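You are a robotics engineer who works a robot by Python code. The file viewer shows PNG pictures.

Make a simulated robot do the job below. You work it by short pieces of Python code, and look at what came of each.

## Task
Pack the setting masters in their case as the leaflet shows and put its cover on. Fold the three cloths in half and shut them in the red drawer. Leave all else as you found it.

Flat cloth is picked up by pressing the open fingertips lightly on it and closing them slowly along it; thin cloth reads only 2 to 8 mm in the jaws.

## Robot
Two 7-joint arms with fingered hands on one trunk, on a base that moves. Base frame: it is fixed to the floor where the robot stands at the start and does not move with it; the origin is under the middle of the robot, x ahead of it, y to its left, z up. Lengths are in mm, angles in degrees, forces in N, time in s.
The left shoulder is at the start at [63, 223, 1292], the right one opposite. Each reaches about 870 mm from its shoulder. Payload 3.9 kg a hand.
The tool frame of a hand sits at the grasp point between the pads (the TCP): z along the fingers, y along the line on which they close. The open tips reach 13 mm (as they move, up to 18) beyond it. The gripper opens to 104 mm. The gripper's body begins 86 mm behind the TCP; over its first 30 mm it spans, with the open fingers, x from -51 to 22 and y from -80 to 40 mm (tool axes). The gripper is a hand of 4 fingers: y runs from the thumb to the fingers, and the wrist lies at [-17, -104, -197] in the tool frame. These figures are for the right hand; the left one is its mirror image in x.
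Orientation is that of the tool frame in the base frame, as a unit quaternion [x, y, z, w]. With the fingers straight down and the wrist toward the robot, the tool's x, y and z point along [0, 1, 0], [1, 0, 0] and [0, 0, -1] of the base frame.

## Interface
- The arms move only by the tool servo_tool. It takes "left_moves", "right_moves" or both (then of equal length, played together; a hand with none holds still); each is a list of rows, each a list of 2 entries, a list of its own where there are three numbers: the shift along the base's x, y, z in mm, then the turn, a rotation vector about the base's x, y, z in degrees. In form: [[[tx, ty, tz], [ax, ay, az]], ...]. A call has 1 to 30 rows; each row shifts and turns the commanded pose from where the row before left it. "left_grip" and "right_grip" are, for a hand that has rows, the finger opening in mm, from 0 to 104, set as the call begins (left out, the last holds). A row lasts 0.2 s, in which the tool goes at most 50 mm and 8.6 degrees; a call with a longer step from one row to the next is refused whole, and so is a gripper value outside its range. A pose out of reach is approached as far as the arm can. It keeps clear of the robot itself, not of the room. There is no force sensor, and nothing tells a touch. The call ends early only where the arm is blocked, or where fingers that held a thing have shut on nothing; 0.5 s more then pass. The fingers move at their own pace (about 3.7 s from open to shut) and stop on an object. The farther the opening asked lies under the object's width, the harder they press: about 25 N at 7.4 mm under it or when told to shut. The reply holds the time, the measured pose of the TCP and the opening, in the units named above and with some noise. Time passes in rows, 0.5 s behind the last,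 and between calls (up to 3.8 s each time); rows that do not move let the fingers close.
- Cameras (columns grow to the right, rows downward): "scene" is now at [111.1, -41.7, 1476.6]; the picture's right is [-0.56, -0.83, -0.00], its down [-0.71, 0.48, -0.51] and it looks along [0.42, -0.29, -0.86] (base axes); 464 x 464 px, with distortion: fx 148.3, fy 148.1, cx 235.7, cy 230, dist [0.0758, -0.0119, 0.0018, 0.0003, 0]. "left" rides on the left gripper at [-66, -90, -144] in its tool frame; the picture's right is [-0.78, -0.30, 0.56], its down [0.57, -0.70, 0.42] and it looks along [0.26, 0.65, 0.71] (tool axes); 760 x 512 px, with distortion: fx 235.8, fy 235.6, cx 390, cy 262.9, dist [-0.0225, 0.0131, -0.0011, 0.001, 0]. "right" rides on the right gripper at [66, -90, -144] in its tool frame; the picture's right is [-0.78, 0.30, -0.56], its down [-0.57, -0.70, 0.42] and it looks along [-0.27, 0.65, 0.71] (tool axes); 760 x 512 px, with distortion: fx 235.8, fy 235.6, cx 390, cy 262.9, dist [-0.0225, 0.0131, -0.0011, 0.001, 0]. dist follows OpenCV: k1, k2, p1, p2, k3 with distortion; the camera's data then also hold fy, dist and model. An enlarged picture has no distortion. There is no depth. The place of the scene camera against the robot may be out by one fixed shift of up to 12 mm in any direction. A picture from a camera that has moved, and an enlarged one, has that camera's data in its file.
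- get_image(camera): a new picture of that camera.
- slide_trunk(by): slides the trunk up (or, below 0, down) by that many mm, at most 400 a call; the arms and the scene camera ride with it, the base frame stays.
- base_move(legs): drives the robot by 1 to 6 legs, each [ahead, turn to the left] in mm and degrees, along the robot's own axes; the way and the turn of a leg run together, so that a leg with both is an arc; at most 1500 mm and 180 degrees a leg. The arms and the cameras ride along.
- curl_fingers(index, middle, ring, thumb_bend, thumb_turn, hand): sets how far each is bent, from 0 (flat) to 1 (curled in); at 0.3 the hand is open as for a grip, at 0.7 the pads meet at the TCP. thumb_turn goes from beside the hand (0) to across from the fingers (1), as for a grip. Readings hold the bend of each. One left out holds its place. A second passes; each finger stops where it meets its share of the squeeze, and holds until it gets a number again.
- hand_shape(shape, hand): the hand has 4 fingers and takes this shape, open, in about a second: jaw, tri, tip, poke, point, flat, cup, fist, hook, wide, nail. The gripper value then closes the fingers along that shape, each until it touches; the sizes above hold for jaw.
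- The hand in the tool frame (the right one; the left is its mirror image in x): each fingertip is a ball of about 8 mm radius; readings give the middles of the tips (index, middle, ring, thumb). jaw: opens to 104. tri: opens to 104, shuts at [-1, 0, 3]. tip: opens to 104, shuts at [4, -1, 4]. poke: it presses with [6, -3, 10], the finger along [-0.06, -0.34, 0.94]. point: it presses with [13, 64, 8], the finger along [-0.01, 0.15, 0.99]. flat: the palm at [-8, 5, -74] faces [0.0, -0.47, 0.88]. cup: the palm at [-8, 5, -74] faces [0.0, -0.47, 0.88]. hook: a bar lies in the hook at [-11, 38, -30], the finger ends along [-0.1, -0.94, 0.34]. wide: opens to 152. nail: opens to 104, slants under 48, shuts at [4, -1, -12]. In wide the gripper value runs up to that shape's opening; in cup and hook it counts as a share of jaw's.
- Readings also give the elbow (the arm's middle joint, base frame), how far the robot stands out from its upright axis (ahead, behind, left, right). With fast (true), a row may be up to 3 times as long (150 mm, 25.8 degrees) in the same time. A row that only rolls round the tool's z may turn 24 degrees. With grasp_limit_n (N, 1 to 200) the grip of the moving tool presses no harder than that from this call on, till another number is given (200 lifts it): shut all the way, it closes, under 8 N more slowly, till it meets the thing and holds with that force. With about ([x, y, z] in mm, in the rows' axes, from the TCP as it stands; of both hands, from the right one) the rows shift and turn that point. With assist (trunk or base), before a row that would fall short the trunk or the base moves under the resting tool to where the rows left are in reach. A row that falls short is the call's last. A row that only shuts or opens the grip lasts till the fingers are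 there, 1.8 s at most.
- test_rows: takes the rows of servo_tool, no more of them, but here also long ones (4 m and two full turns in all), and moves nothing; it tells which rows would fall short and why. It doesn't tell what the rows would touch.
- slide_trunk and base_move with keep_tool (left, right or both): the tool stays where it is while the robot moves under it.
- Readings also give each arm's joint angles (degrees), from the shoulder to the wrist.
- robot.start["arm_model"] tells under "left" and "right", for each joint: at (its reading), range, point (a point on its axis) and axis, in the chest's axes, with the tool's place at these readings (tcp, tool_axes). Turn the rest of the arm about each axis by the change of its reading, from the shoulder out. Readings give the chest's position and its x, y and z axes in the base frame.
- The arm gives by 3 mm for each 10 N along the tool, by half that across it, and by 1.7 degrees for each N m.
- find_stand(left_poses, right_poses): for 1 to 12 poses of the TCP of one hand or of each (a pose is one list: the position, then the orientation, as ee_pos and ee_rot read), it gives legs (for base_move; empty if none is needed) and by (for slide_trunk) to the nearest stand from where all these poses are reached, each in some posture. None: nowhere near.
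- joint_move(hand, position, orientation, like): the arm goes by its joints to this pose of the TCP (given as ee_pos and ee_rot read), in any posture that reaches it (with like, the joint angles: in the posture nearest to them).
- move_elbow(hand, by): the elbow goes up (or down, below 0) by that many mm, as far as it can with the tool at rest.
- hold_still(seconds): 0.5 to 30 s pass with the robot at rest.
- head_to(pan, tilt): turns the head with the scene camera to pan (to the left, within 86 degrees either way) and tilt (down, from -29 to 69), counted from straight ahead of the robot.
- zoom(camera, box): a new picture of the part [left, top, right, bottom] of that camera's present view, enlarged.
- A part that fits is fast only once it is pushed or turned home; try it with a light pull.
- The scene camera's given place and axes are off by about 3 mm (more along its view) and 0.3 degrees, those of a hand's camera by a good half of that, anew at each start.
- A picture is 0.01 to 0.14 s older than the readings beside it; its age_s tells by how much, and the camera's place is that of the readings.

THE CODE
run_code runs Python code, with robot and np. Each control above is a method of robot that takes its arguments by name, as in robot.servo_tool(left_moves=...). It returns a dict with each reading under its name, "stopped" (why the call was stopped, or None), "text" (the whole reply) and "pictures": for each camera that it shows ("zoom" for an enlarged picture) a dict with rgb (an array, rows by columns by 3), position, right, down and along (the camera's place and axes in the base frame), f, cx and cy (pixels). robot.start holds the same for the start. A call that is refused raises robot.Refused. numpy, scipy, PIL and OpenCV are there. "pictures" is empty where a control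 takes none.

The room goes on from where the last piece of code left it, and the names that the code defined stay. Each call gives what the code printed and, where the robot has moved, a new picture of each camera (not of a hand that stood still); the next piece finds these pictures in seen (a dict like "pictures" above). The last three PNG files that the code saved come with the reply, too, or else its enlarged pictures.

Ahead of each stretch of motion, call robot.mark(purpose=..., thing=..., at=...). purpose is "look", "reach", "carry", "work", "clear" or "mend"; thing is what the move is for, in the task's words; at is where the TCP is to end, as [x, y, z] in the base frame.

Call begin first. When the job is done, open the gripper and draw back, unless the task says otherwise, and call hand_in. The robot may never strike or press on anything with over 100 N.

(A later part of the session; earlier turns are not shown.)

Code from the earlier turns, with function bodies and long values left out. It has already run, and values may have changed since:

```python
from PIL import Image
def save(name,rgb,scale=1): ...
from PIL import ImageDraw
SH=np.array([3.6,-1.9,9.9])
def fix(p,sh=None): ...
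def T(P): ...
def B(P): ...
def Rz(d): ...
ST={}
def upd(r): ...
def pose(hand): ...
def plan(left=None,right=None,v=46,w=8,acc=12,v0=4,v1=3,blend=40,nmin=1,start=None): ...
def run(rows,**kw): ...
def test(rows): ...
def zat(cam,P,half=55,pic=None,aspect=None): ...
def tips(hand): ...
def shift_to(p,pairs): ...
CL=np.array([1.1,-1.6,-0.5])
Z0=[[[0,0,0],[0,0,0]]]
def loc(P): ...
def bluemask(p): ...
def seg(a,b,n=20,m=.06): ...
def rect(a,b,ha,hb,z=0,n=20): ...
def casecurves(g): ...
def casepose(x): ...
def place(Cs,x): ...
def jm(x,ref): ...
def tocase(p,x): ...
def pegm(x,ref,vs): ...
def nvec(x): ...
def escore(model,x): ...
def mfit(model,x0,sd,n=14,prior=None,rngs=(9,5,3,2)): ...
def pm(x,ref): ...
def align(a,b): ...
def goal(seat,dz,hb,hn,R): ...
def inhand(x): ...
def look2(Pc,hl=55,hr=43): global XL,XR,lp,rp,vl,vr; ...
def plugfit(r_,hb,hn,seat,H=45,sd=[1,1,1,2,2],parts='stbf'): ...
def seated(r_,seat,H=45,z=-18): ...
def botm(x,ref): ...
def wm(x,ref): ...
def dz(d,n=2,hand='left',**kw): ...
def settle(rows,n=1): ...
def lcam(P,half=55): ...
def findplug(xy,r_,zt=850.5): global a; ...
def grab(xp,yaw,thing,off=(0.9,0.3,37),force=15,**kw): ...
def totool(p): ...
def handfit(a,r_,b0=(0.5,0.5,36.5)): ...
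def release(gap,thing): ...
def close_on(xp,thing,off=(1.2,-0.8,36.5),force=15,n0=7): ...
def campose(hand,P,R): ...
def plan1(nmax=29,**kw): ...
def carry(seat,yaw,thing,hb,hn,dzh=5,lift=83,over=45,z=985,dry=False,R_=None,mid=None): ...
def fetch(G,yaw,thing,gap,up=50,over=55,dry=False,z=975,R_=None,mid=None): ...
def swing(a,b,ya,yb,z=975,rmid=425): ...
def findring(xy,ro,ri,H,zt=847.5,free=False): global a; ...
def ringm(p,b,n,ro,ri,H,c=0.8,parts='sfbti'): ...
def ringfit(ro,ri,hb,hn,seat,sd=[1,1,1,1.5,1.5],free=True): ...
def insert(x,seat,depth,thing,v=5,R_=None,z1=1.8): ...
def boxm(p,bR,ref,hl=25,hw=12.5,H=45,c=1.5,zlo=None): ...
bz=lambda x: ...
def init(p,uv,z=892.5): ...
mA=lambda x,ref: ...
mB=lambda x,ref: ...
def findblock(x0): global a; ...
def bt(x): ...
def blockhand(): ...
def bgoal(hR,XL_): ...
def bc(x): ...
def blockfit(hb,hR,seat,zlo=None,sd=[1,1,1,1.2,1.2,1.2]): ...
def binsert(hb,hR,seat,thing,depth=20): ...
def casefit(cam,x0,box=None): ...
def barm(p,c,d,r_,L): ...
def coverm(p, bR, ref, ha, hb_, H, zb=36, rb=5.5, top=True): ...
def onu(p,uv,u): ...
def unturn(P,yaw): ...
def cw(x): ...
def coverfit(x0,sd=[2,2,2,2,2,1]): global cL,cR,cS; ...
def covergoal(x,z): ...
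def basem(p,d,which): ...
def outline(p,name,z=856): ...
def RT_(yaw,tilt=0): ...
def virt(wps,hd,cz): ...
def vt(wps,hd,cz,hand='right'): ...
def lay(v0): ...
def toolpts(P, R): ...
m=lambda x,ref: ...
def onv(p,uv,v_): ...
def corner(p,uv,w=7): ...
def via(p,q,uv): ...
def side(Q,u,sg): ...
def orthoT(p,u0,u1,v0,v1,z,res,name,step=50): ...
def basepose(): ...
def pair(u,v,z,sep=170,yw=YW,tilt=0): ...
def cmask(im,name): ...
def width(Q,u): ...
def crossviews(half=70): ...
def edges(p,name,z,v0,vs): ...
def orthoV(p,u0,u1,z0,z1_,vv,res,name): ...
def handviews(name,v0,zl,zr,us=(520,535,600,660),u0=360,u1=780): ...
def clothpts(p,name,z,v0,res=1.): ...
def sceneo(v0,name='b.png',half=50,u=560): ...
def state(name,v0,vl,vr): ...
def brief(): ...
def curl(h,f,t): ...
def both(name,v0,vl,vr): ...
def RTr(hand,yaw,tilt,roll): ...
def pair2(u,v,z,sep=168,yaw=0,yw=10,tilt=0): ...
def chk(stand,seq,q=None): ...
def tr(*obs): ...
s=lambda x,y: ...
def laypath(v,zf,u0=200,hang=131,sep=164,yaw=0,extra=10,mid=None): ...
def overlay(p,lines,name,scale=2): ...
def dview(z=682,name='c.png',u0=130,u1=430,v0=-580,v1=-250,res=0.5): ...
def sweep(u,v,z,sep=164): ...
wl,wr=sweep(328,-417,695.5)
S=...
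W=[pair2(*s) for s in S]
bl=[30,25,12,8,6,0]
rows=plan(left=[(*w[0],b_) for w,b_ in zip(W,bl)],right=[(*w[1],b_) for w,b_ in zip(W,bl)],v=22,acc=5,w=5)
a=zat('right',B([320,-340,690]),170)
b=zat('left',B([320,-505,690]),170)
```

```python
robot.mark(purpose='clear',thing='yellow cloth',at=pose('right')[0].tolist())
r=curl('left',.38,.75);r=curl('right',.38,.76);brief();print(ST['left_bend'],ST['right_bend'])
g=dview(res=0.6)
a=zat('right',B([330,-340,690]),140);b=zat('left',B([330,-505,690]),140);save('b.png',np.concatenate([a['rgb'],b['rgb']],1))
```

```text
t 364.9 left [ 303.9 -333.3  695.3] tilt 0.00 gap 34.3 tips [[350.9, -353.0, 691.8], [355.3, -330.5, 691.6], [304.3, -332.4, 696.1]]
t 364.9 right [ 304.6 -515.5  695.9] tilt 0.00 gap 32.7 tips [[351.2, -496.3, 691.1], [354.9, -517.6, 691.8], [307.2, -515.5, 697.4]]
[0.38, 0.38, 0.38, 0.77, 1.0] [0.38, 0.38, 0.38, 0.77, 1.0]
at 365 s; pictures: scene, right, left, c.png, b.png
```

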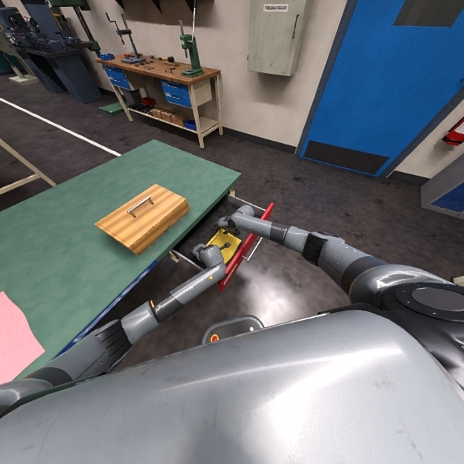

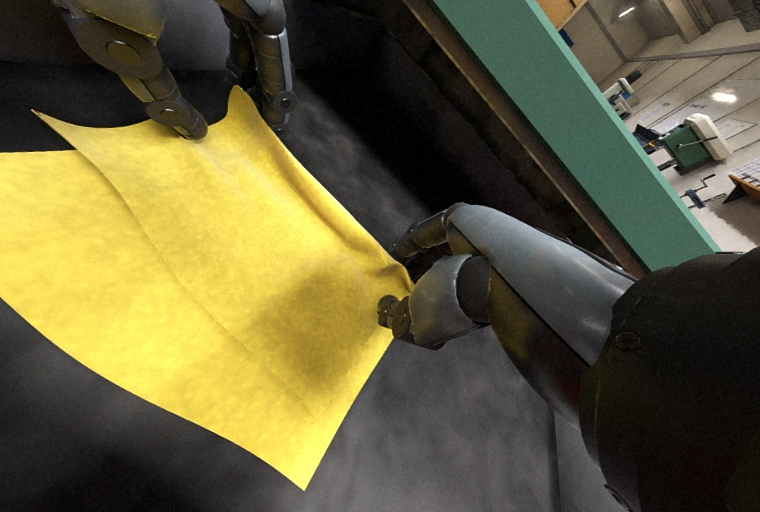

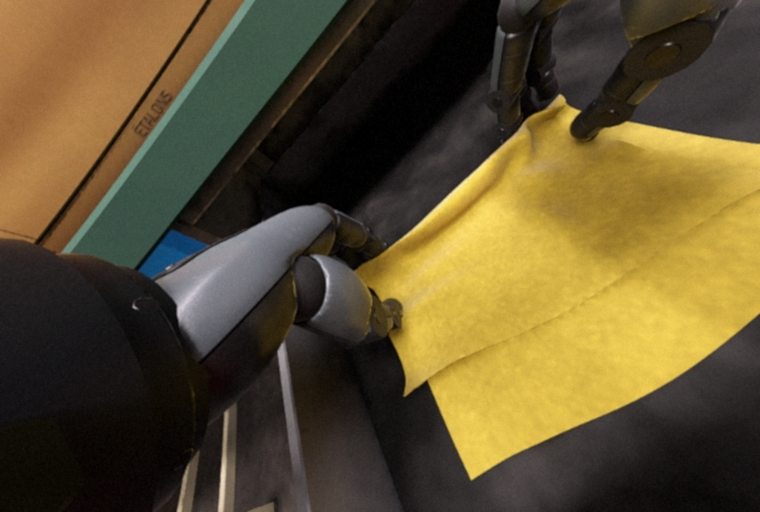

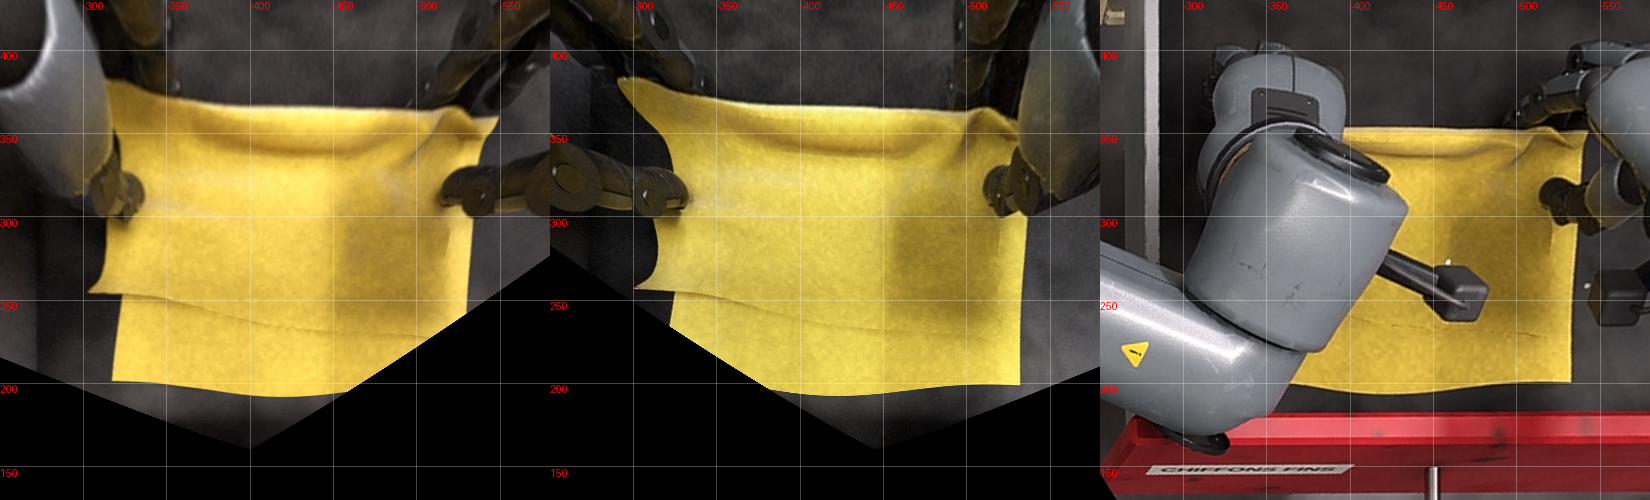

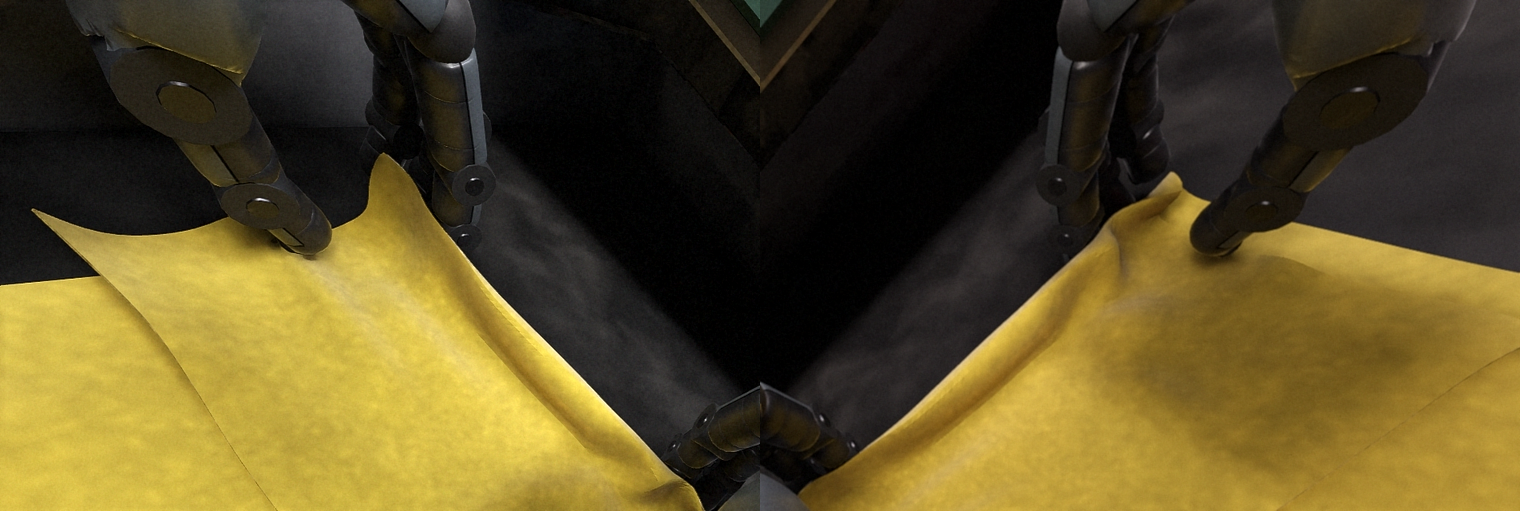

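```python
RL,RR=RT_(-10,7),RT_(10,7)
rows=plan(left=[(B([330,-333,699]),RT_(-10,3),8),(B([330,-335,735]),RL)],right=[(B([330,-514,699]),RT_(10,3),8),(B([326,-508,735]),RR)],v=12,acc=4,v1=7)
r=run(rows)
robot.mark(purpose='reach',thing='yellow cloth',at=B([297,-487,700]).tolist())
rows=plan(left=[(B([324,-338,722]),RL)],right=[(B([305,-492,737]),RR,10),(B([297,-487,722]),RR)],v=10,acc=4,nmin=9)
r=run(settle(rows),left_grip=94,right_grip=94);brief()
def dmark(pts,res=0.6,u1=430,v1=-250):
    im=Image.open('c.png').copy();D=ImageDraw.Draw(im);w=im.width//3
    for k in range(3):
        for t in pts: x,y=k*w+(v1-t[1])/res,(u1-t[0])/res;D.ellipse([x-6,y-6,x+6,y+6],outline=(255,0,0),width=2)
    im.save('c.png')
g=dview(res=0.6);dmark([T(tips('left'))[3],T(tips('right'))[3]])
```

```text
t 369.0 left [ 324.  -338.4  721.7] tilt 6.81 gap 94.2 tips [[374.5, -359.1, 724.4], [379.8, -336.4, 724.8], [269.8, -328.4, 711.4]]
t 369.0 right [ 297.4 -486.5  722.3] tilt 7.09 gap 93.7 tips [[348.6, -465.6, 725.3], [353.7, -487.5, 724.9], [244.9, -496.0, 712.0]]
at 369 s; pictures: scene, right, left, c.png
```

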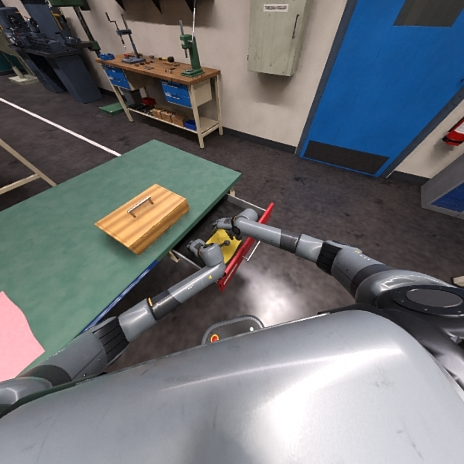

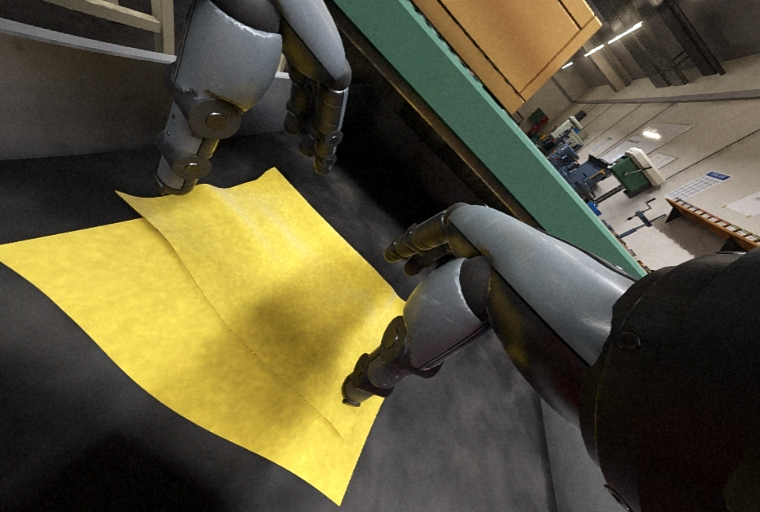

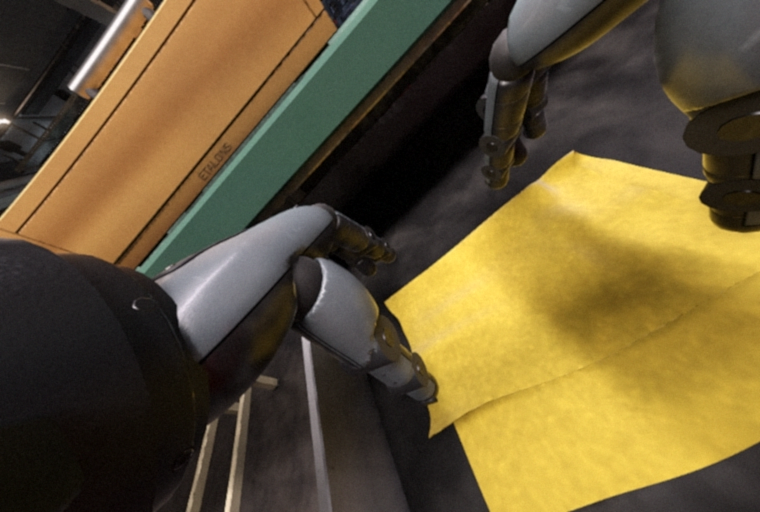

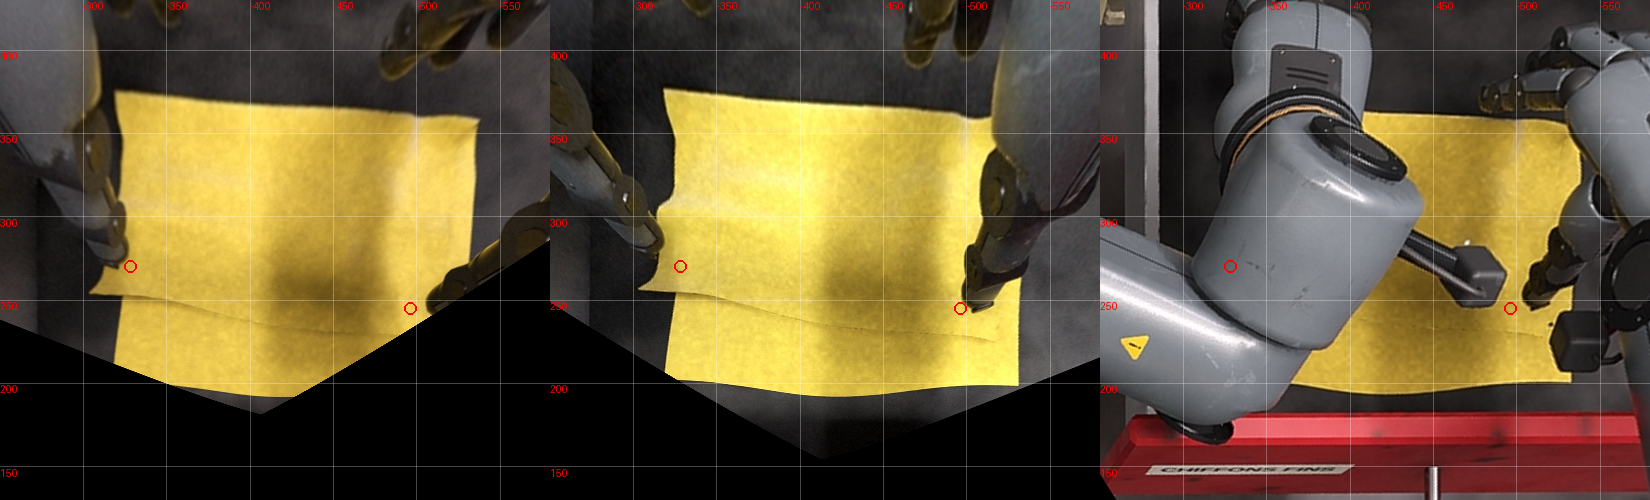

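```python
cz={h:pose(h)[0][2] for h in('left','right')}
def down(dz):
    rows={h+'_moves':[[[0,0,-x],[0,0,0]] for x in dz[h]] for h in dz};r=run(rows)
    for h in dz: cz[h]-=sum(dz[h])
    d={h:round(pose(h)[0][2]-cz[h],1) for h in cz};print('deflection',d);return d
d=down({'left':[5,7,5,3,1.5,0],'right':[5,7,5,3,1.5,0]});brief()
```

```text
deflection {'left': np.float64(-0.4), 'right': np.float64(0.0)}
t 370.5 left [ 323.7 -338.9  699.8] tilt 6.81 gap 94.2 tips [[374.1, -359.6, 702.5], [379.4, -336.8, 702.9], [269.4, -328.8, 689.5]]
t 370.5 right [ 297.3 -486.3  700.8] tilt 7.09 gap 93.7 tips [[348.5, -465.4, 703.8], [353.6, -487.3, 703.4], [244.8, -495.8, 690.5]]
at 371 s; pictures: scene, right, left
```

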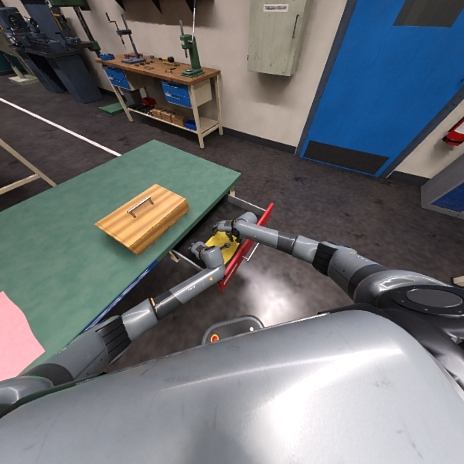

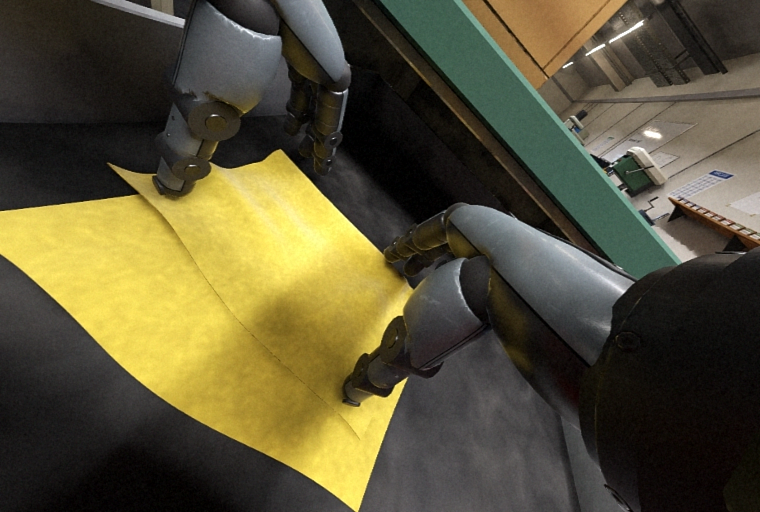

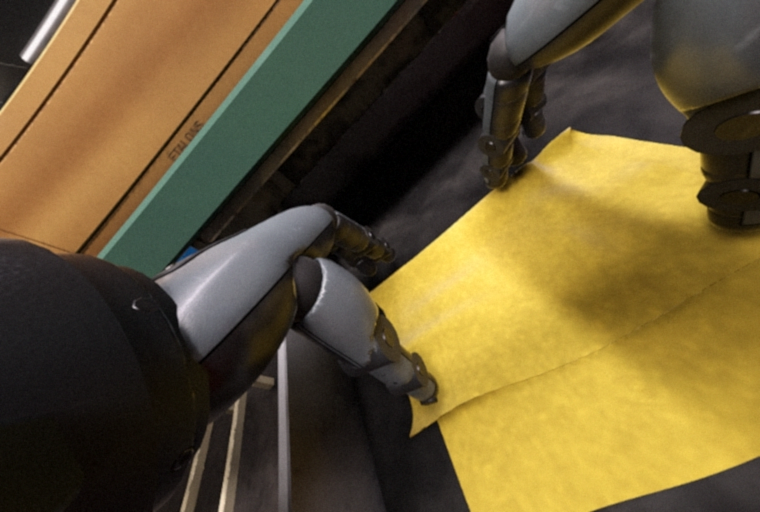

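```python
d={'left':0,'right':0}
for i in range(4):
    dz={h:[1.8 if d[h]<0.6 else 0,0] for h in d}
    if not any(v[0] for v in dz.values()): break
    d=down(dz)
brief()
robot.mark(purpose='work',thing='yellow cloth',at=B([269,-503,697]).tolist())
def drag(dl,dr,n):
    w=np.sin(np.pi*(np.arange(n)+.7)/(n+.4));w/=w.sum()
    return run({'left_moves':[[(B([*dl,0])*k).tolist(),[0,0,0]] for k in w],'right_moves':[[(B([*dr,0])*k).tolist(),[0,0,0]] for k in w]})
if min(d.values())>=0.6:
    r=drag((-24,-6),(-13,-7),5);r=run({'left_moves':Z0,'right_moves':Z0});brief()
g=dview(res=0.6);dmark([T(tips('left'))[3],T(tips('right'))[3]])
```

```text
deflection {'left': np.float64(-0.1), 'right': np.float64(-0.2)}
deflection {'left': np.float64(1.0), 'right': np.float64(1.1)}
t 371.6 left [ 324.2 -338.9  697.6] tilt 6.73 gap 94.2 tips [[374.6, -359.6, 700.2], [379.9, -336.9, 700.6], [269.9, -328.9, 687.4]]
t 371.6 right [ 297.5 -486.9  698.3] tilt 6.93 gap 93.7 tips [[348.7, -465.9, 701.2], [353.9, -487.8, 700.8], [243.5, -496.2, 688.7]]
t 374.6 left [ 300.3 -344.1  697.1] tilt 6.57 gap 96.1 tips [[350.7, -364.8, 699.5], [356.0, -342.1, 700.0], [246.5, -334.5, 688.6]]
t 374.6 right [ 284.7 -492.9  698.2] tilt 6.77 gap 95.6 tips [[336.0, -472.0, 700.9], [341.1, -493.9, 700.5], [230.2, -502.2, 689.0]]
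at 375 s; pictures: scene, right, left, c.png
```

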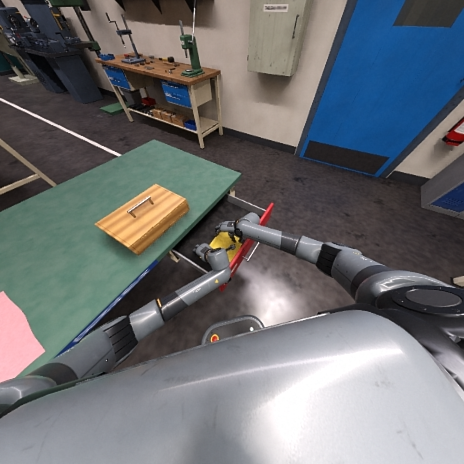

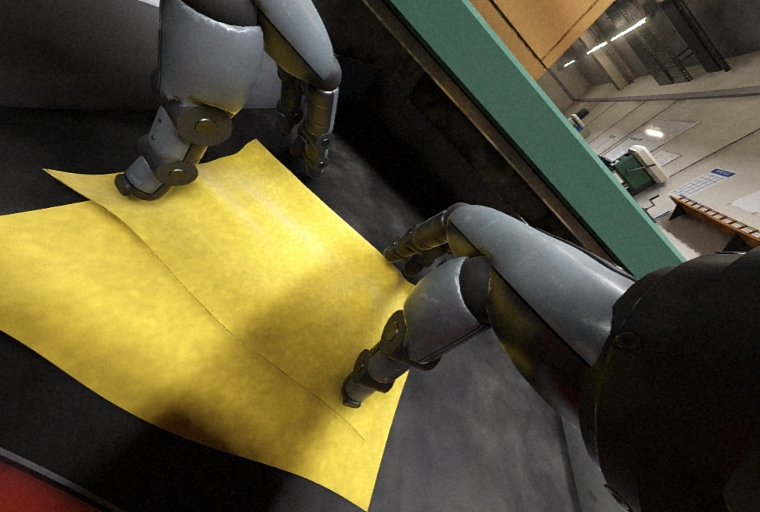

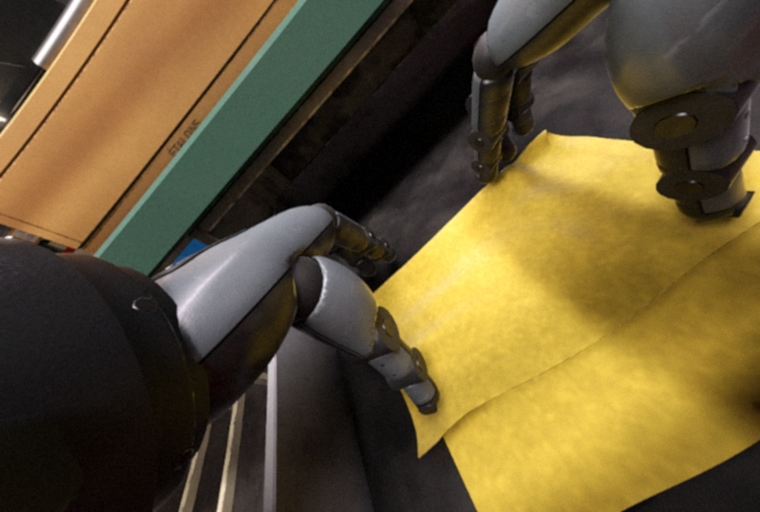

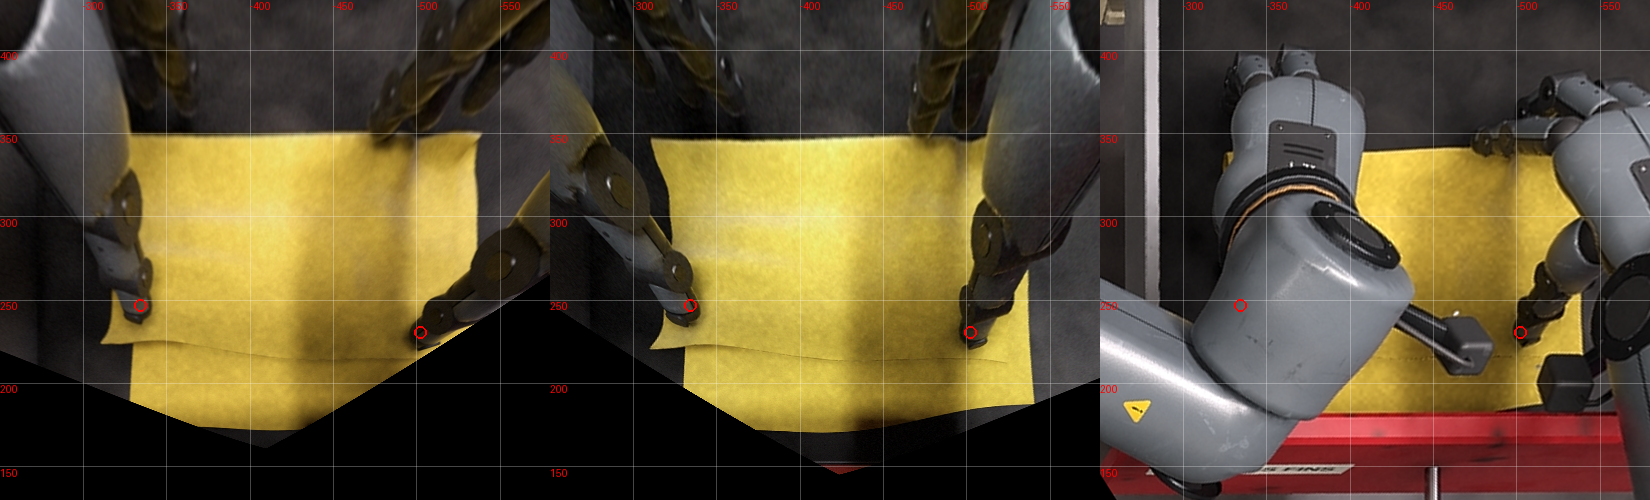

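```python
robot.mark(purpose='mend',thing='yellow cloth',at=B([306,-333,690]).tolist())
up=[[[0,0,5],[0,0,0]],[[0,0,7],[0,0,0]],[[0,0,3],[0,0,0]]]
r=run({'left_moves':up,'right_moves':up})
r=curl('left',.17,.2);r=curl('right',.17,.2);brief()
print(ST['left_fingertips'],ST['right_fingertips'])
g=dview(res=0.5,u0=140,u1=380,v0=-560,v1=-290);dmark([T(tips('left'))[3],T(tips('right'))[3]],.5,380,-290)
```

```text
t 378.7 left [ 300.1 -344.9  711.2] tilt 6.81 gap 130.7 tips [[372.0, -372.2, 726.2], [381.0, -347.6, 722.8], [234.2, -331.5, 705.3]]
t 378.7 right [ 284.6 -494.2  712.4] tilt 6.93 gap 131.0 tips [[356.4, -467.0, 727.6], [364.4, -491.6, 723.8], [218.0, -506.8, 706.2]]
[[-14.4, 76.8, -5.9], [11.4, 81.0, -2.0], [37.3, 78.0, -6.6], [1.8, -67.4, -2.1]] [[14.3, 76.7, -5.9], [-11.4, 79.8, -1.8], [-36.5, 77.9, -8.3], [-0.8, -68.1, -2.0]]
at 379 s; pictures: scene, right, left, c.png
```

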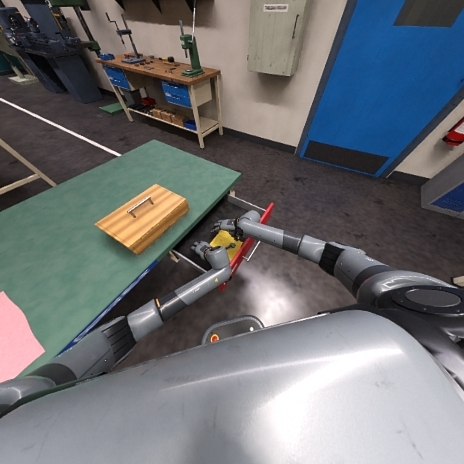

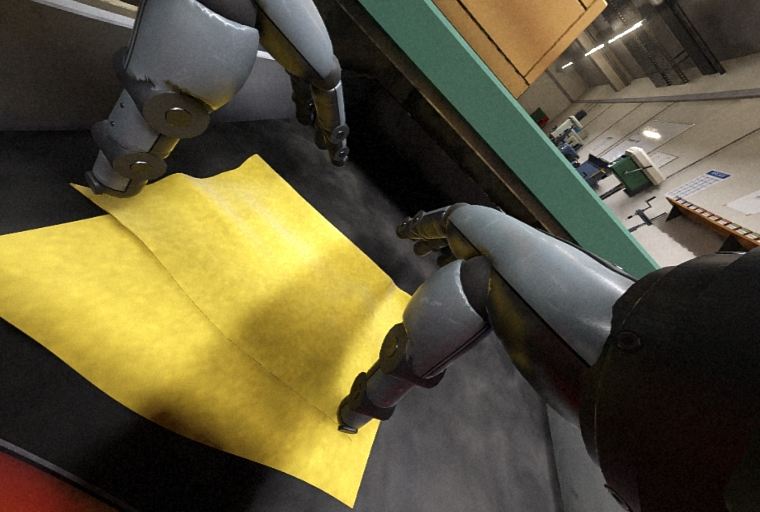

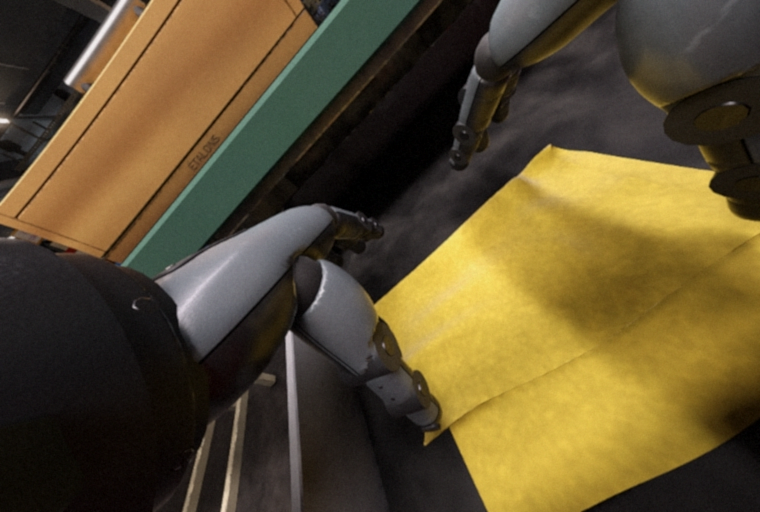

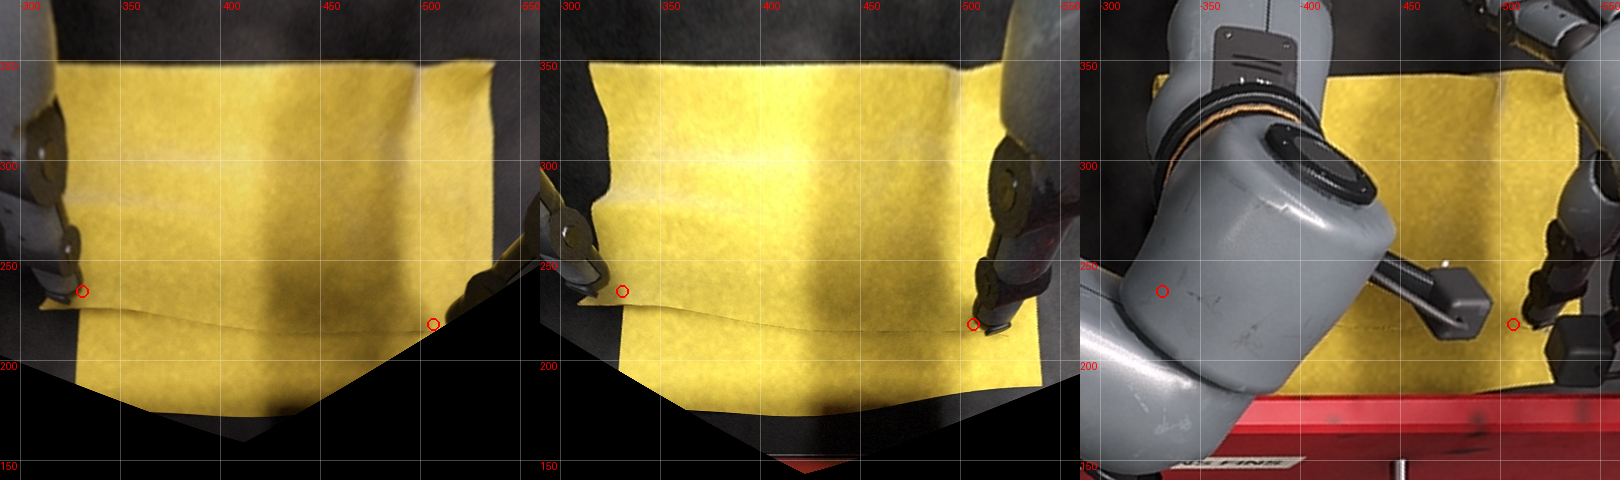

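```python
RL,RR=RT_(-10,3),RT_(10,3)
def for_thumb(h,R,uvz): return B(uvz)-R@np.array(ST[h+'_fingertips'][3])
tl=for_thumb('left',RL,[235,-321,693]);tr_=for_thumb('right',RR,[195,-505,694.3])
rows=plan(left=[(tl+[0,0,9],RL,6),(tl,RL)],right=[(tr_+[0,0,9],RR,6),(tr_,RR)],v=12,acc=4,w=3,v1=3)
r=run(rows);cz={'left':tl[2],'right':tr_[2]}
d=down({'left':[3,2.5,1.5,.6,0],'right':[3,2.5,1.5,.6,0]});brief()
if min(d.values())<0.5: d=down({h:[1.0 if d[h]<0.5 else 0,0] for h in d})
robot.mark(purpose='work',thing='yellow cloth',at=(tl+B([-45,0,-6])).tolist())
r=drag((-22,0),(0,0),5);r=run({'left_moves':Z0,'right_moves':Z0});brief()
g=dview(res=0.5,u0=140,u1=380,v0=-560,v1=-290);dmark([T(tips('left'))[3],T(tips('right'))[3]],.5,380,-290)
```

```text
deflection {'left': np.float64(1.7), 'right': np.float64(1.3)}
t 381.6 left [ 301.5 -334.1  688.5] tilt 2.92 gap 131.5 tips [[374.3, -361.5, 698.3], [383.1, -336.8, 694.6], [233.9, -320.7, 688.1]]
t 381.6 right [ 262.2 -492.2  689.6] tilt 2.84 gap 131.5 tips [[334.9, -464.9, 699.2], [343.8, -488.7, 696.1], [194.2, -506.3, 689.5]]
t 383.2 left [ 279.2 -334.7  688.5] tilt 2.84 gap 131.5 tips [[352.0, -362.2, 698.2], [360.8, -337.5, 694.5], [211.6, -321.2, 688.2]]
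t 383.2 right [ 262.  -492.2  689.5] tilt 2.68 gap 131.5 tips [[334.7, -464.9, 698.9], [343.6, -488.6, 695.7], [194.0, -506.3, 689.6]]
at 383 s; pictures: scene, right, left, c.png
```

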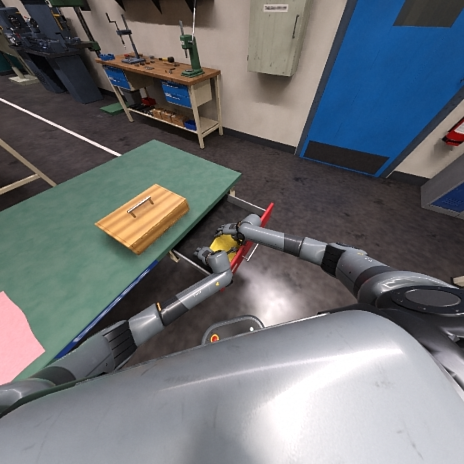

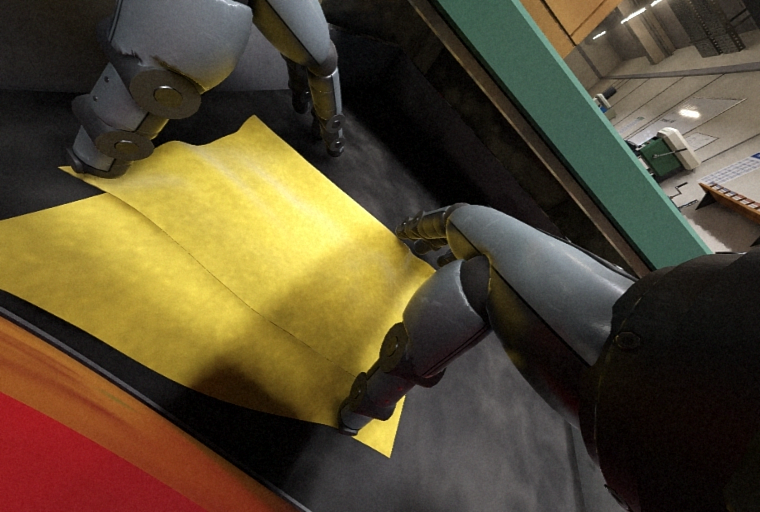

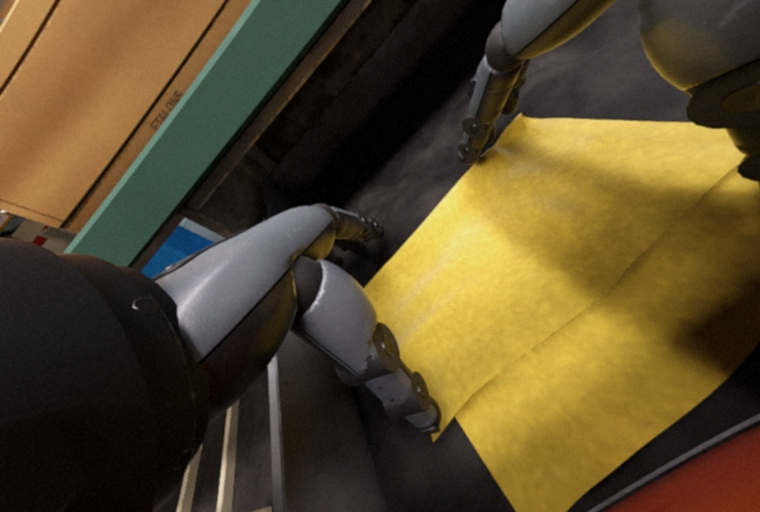

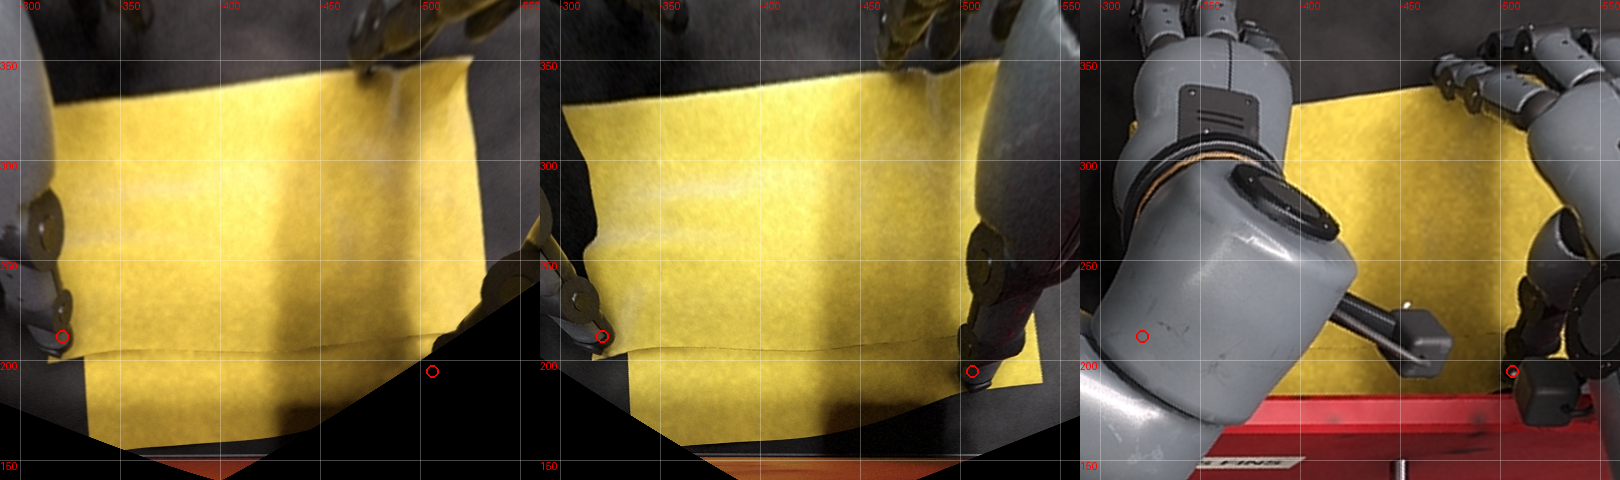

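```python
robot.mark(purpose='mend',thing='yellow cloth',at=B([325,-515,700]).tolist())
r=drag((29,-1),(8,0),5)
RR=RT_(10,3)
tr_=for_thumb('right',RR,[262,-532,703])
P=pose('right')[0]
r=run(settle(plan(right=[(P+[0,0,14],RR,10),(tr_,RR)],v=20,acc=6)));brief()
g=dview(res=0.5,u0=140,u1=380,v0=-560,v1=-290,z=680);dmark([T(tips('left'))[3],T(tips('right'))[3]],.5,380,-290)
a=zat('right',B([250,-528,680]),90);b=zat('left',B([280,-528,680]),70);save('a.png',np.concatenate([a['rgb'],b['rgb']],1))
```

```text
t 386.6 left [ 308.2 -335.2  688.4] tilt 2.92 gap 132.6 tips [[381.0, -362.7, 698.2], [389.8, -338.0, 694.5], [239.7, -321.3, 688.5]]
t 386.6 right [ 331.  -519.1  702.9] tilt 3.21 gap 130.7 tips [[403.5, -491.4, 713.1], [412.6, -515.0, 709.8], [264.5, -532.3, 700.6]]
at 387 s; pictures: scene, right, left, c.png, a.png
```

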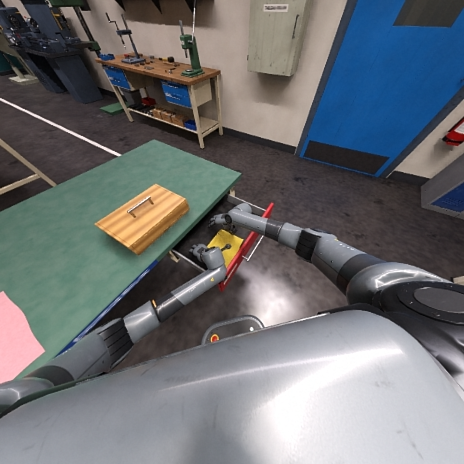

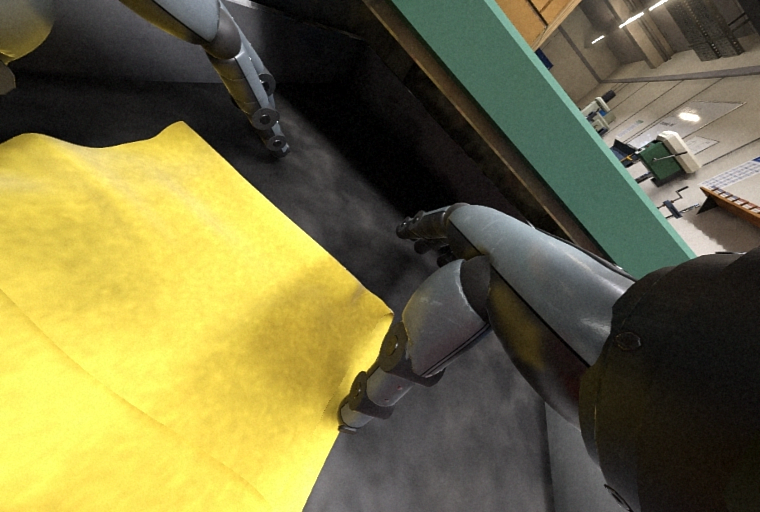

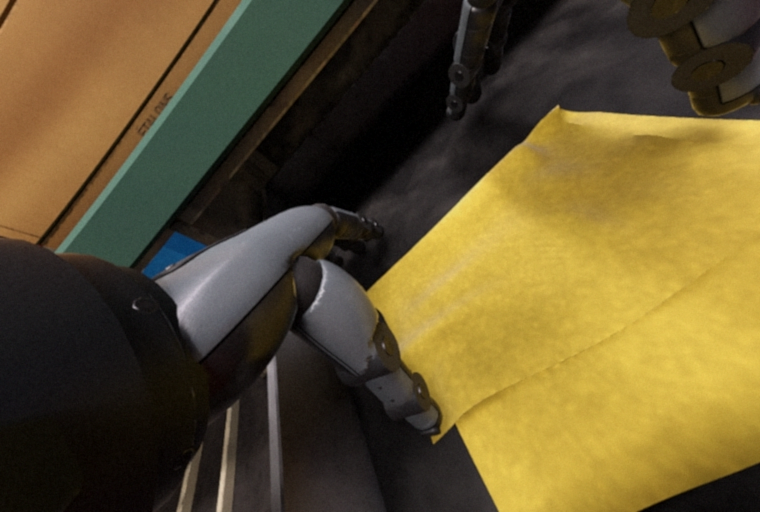

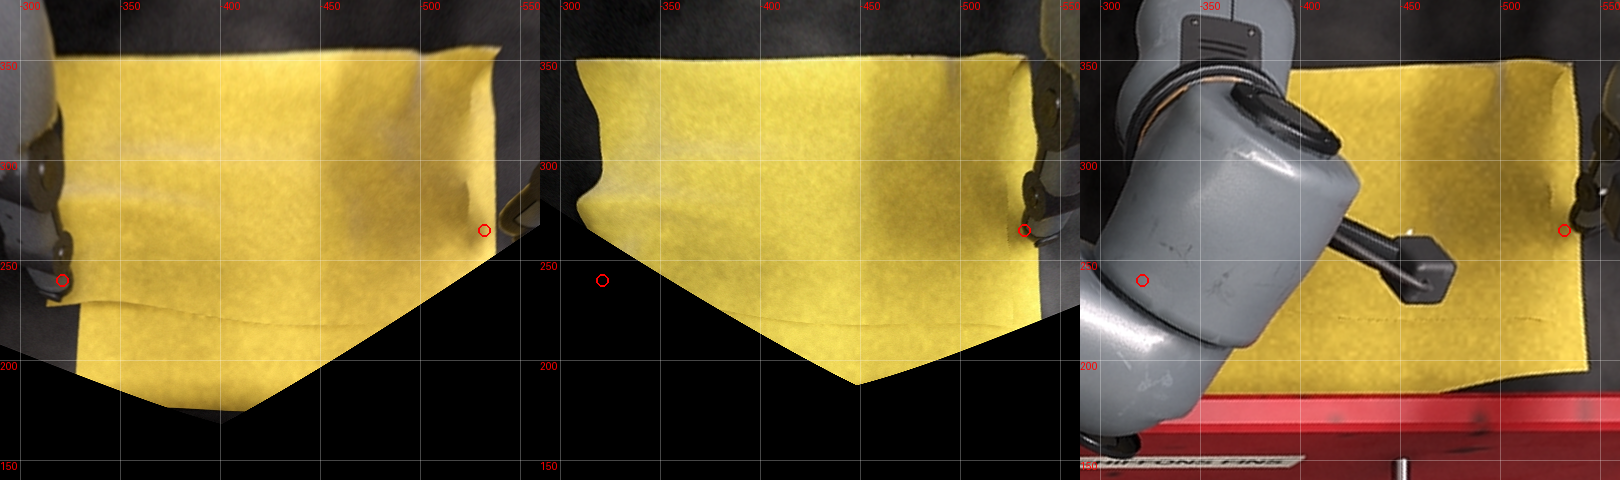

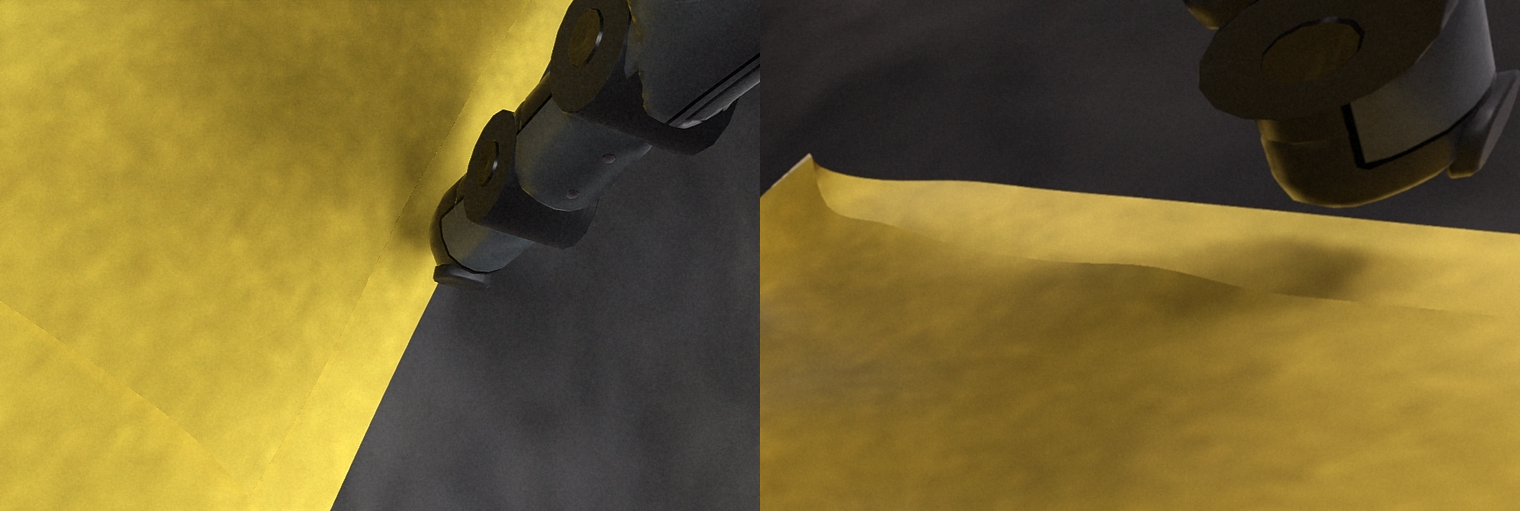

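```python
r=upd(robot.curl_fingers(hand='right',index=.32,middle=.13,ring=.13,thumb_bend=.32));print(ST['right_fingertips'])
ft=np.array(ST['right_fingertips']);dd=ft[0]-ft[3];a0=np.degrees(np.arctan2(dd[0],dd[1]));print(a0,np.linalg.norm(dd))
RR=RT_(2-a0,0.3)
tr_=for_thumb('right',RR,[207,-536,697])
r=run(settle(plan(right=[(tr_+[0,0,6],RR,8),(tr_,RR)],v=20,acc=6,w=5)));brief()
g=dview(res=0.5,u0=140,u1=380,v0=-570,v1=-300,z=680);dmark([T(tips('left'))[3],T(tips('right'))[3],T(tips('right'))[0]],.5,380,-300)
a=zat('right',B([260,-532,680]),130);b=zat('left',B([280,-528,680]),110);save('a.png',np.concatenate([a['rgb'],b['rgb']],1))
```

```text
[[12.1, 60.7, 1.8], [-11.4, 87.0, -5.1], [-37.8, 81.7, -9.6], [0.2, -57.8, 1.9]]
5.7345282098449335 119.09605367097602
t 389.0 left [ 308.2 -335.3  688.4] tilt 2.92 gap 132.3 tips [[381.0, -362.8, 698.2], [389.8, -338.1, 694.5], [239.7, -321.4, 688.5]]
t 389.0 right [ 265.1 -540.4  699.4] tilt 0.56 gap 99.4 tips [[320.8, -531.9, 696.1], [351.1, -557.4, 705.4], [207.4, -536.5, 696.9]]
at 389 s; pictures: scene, right, c.png, a.png
```

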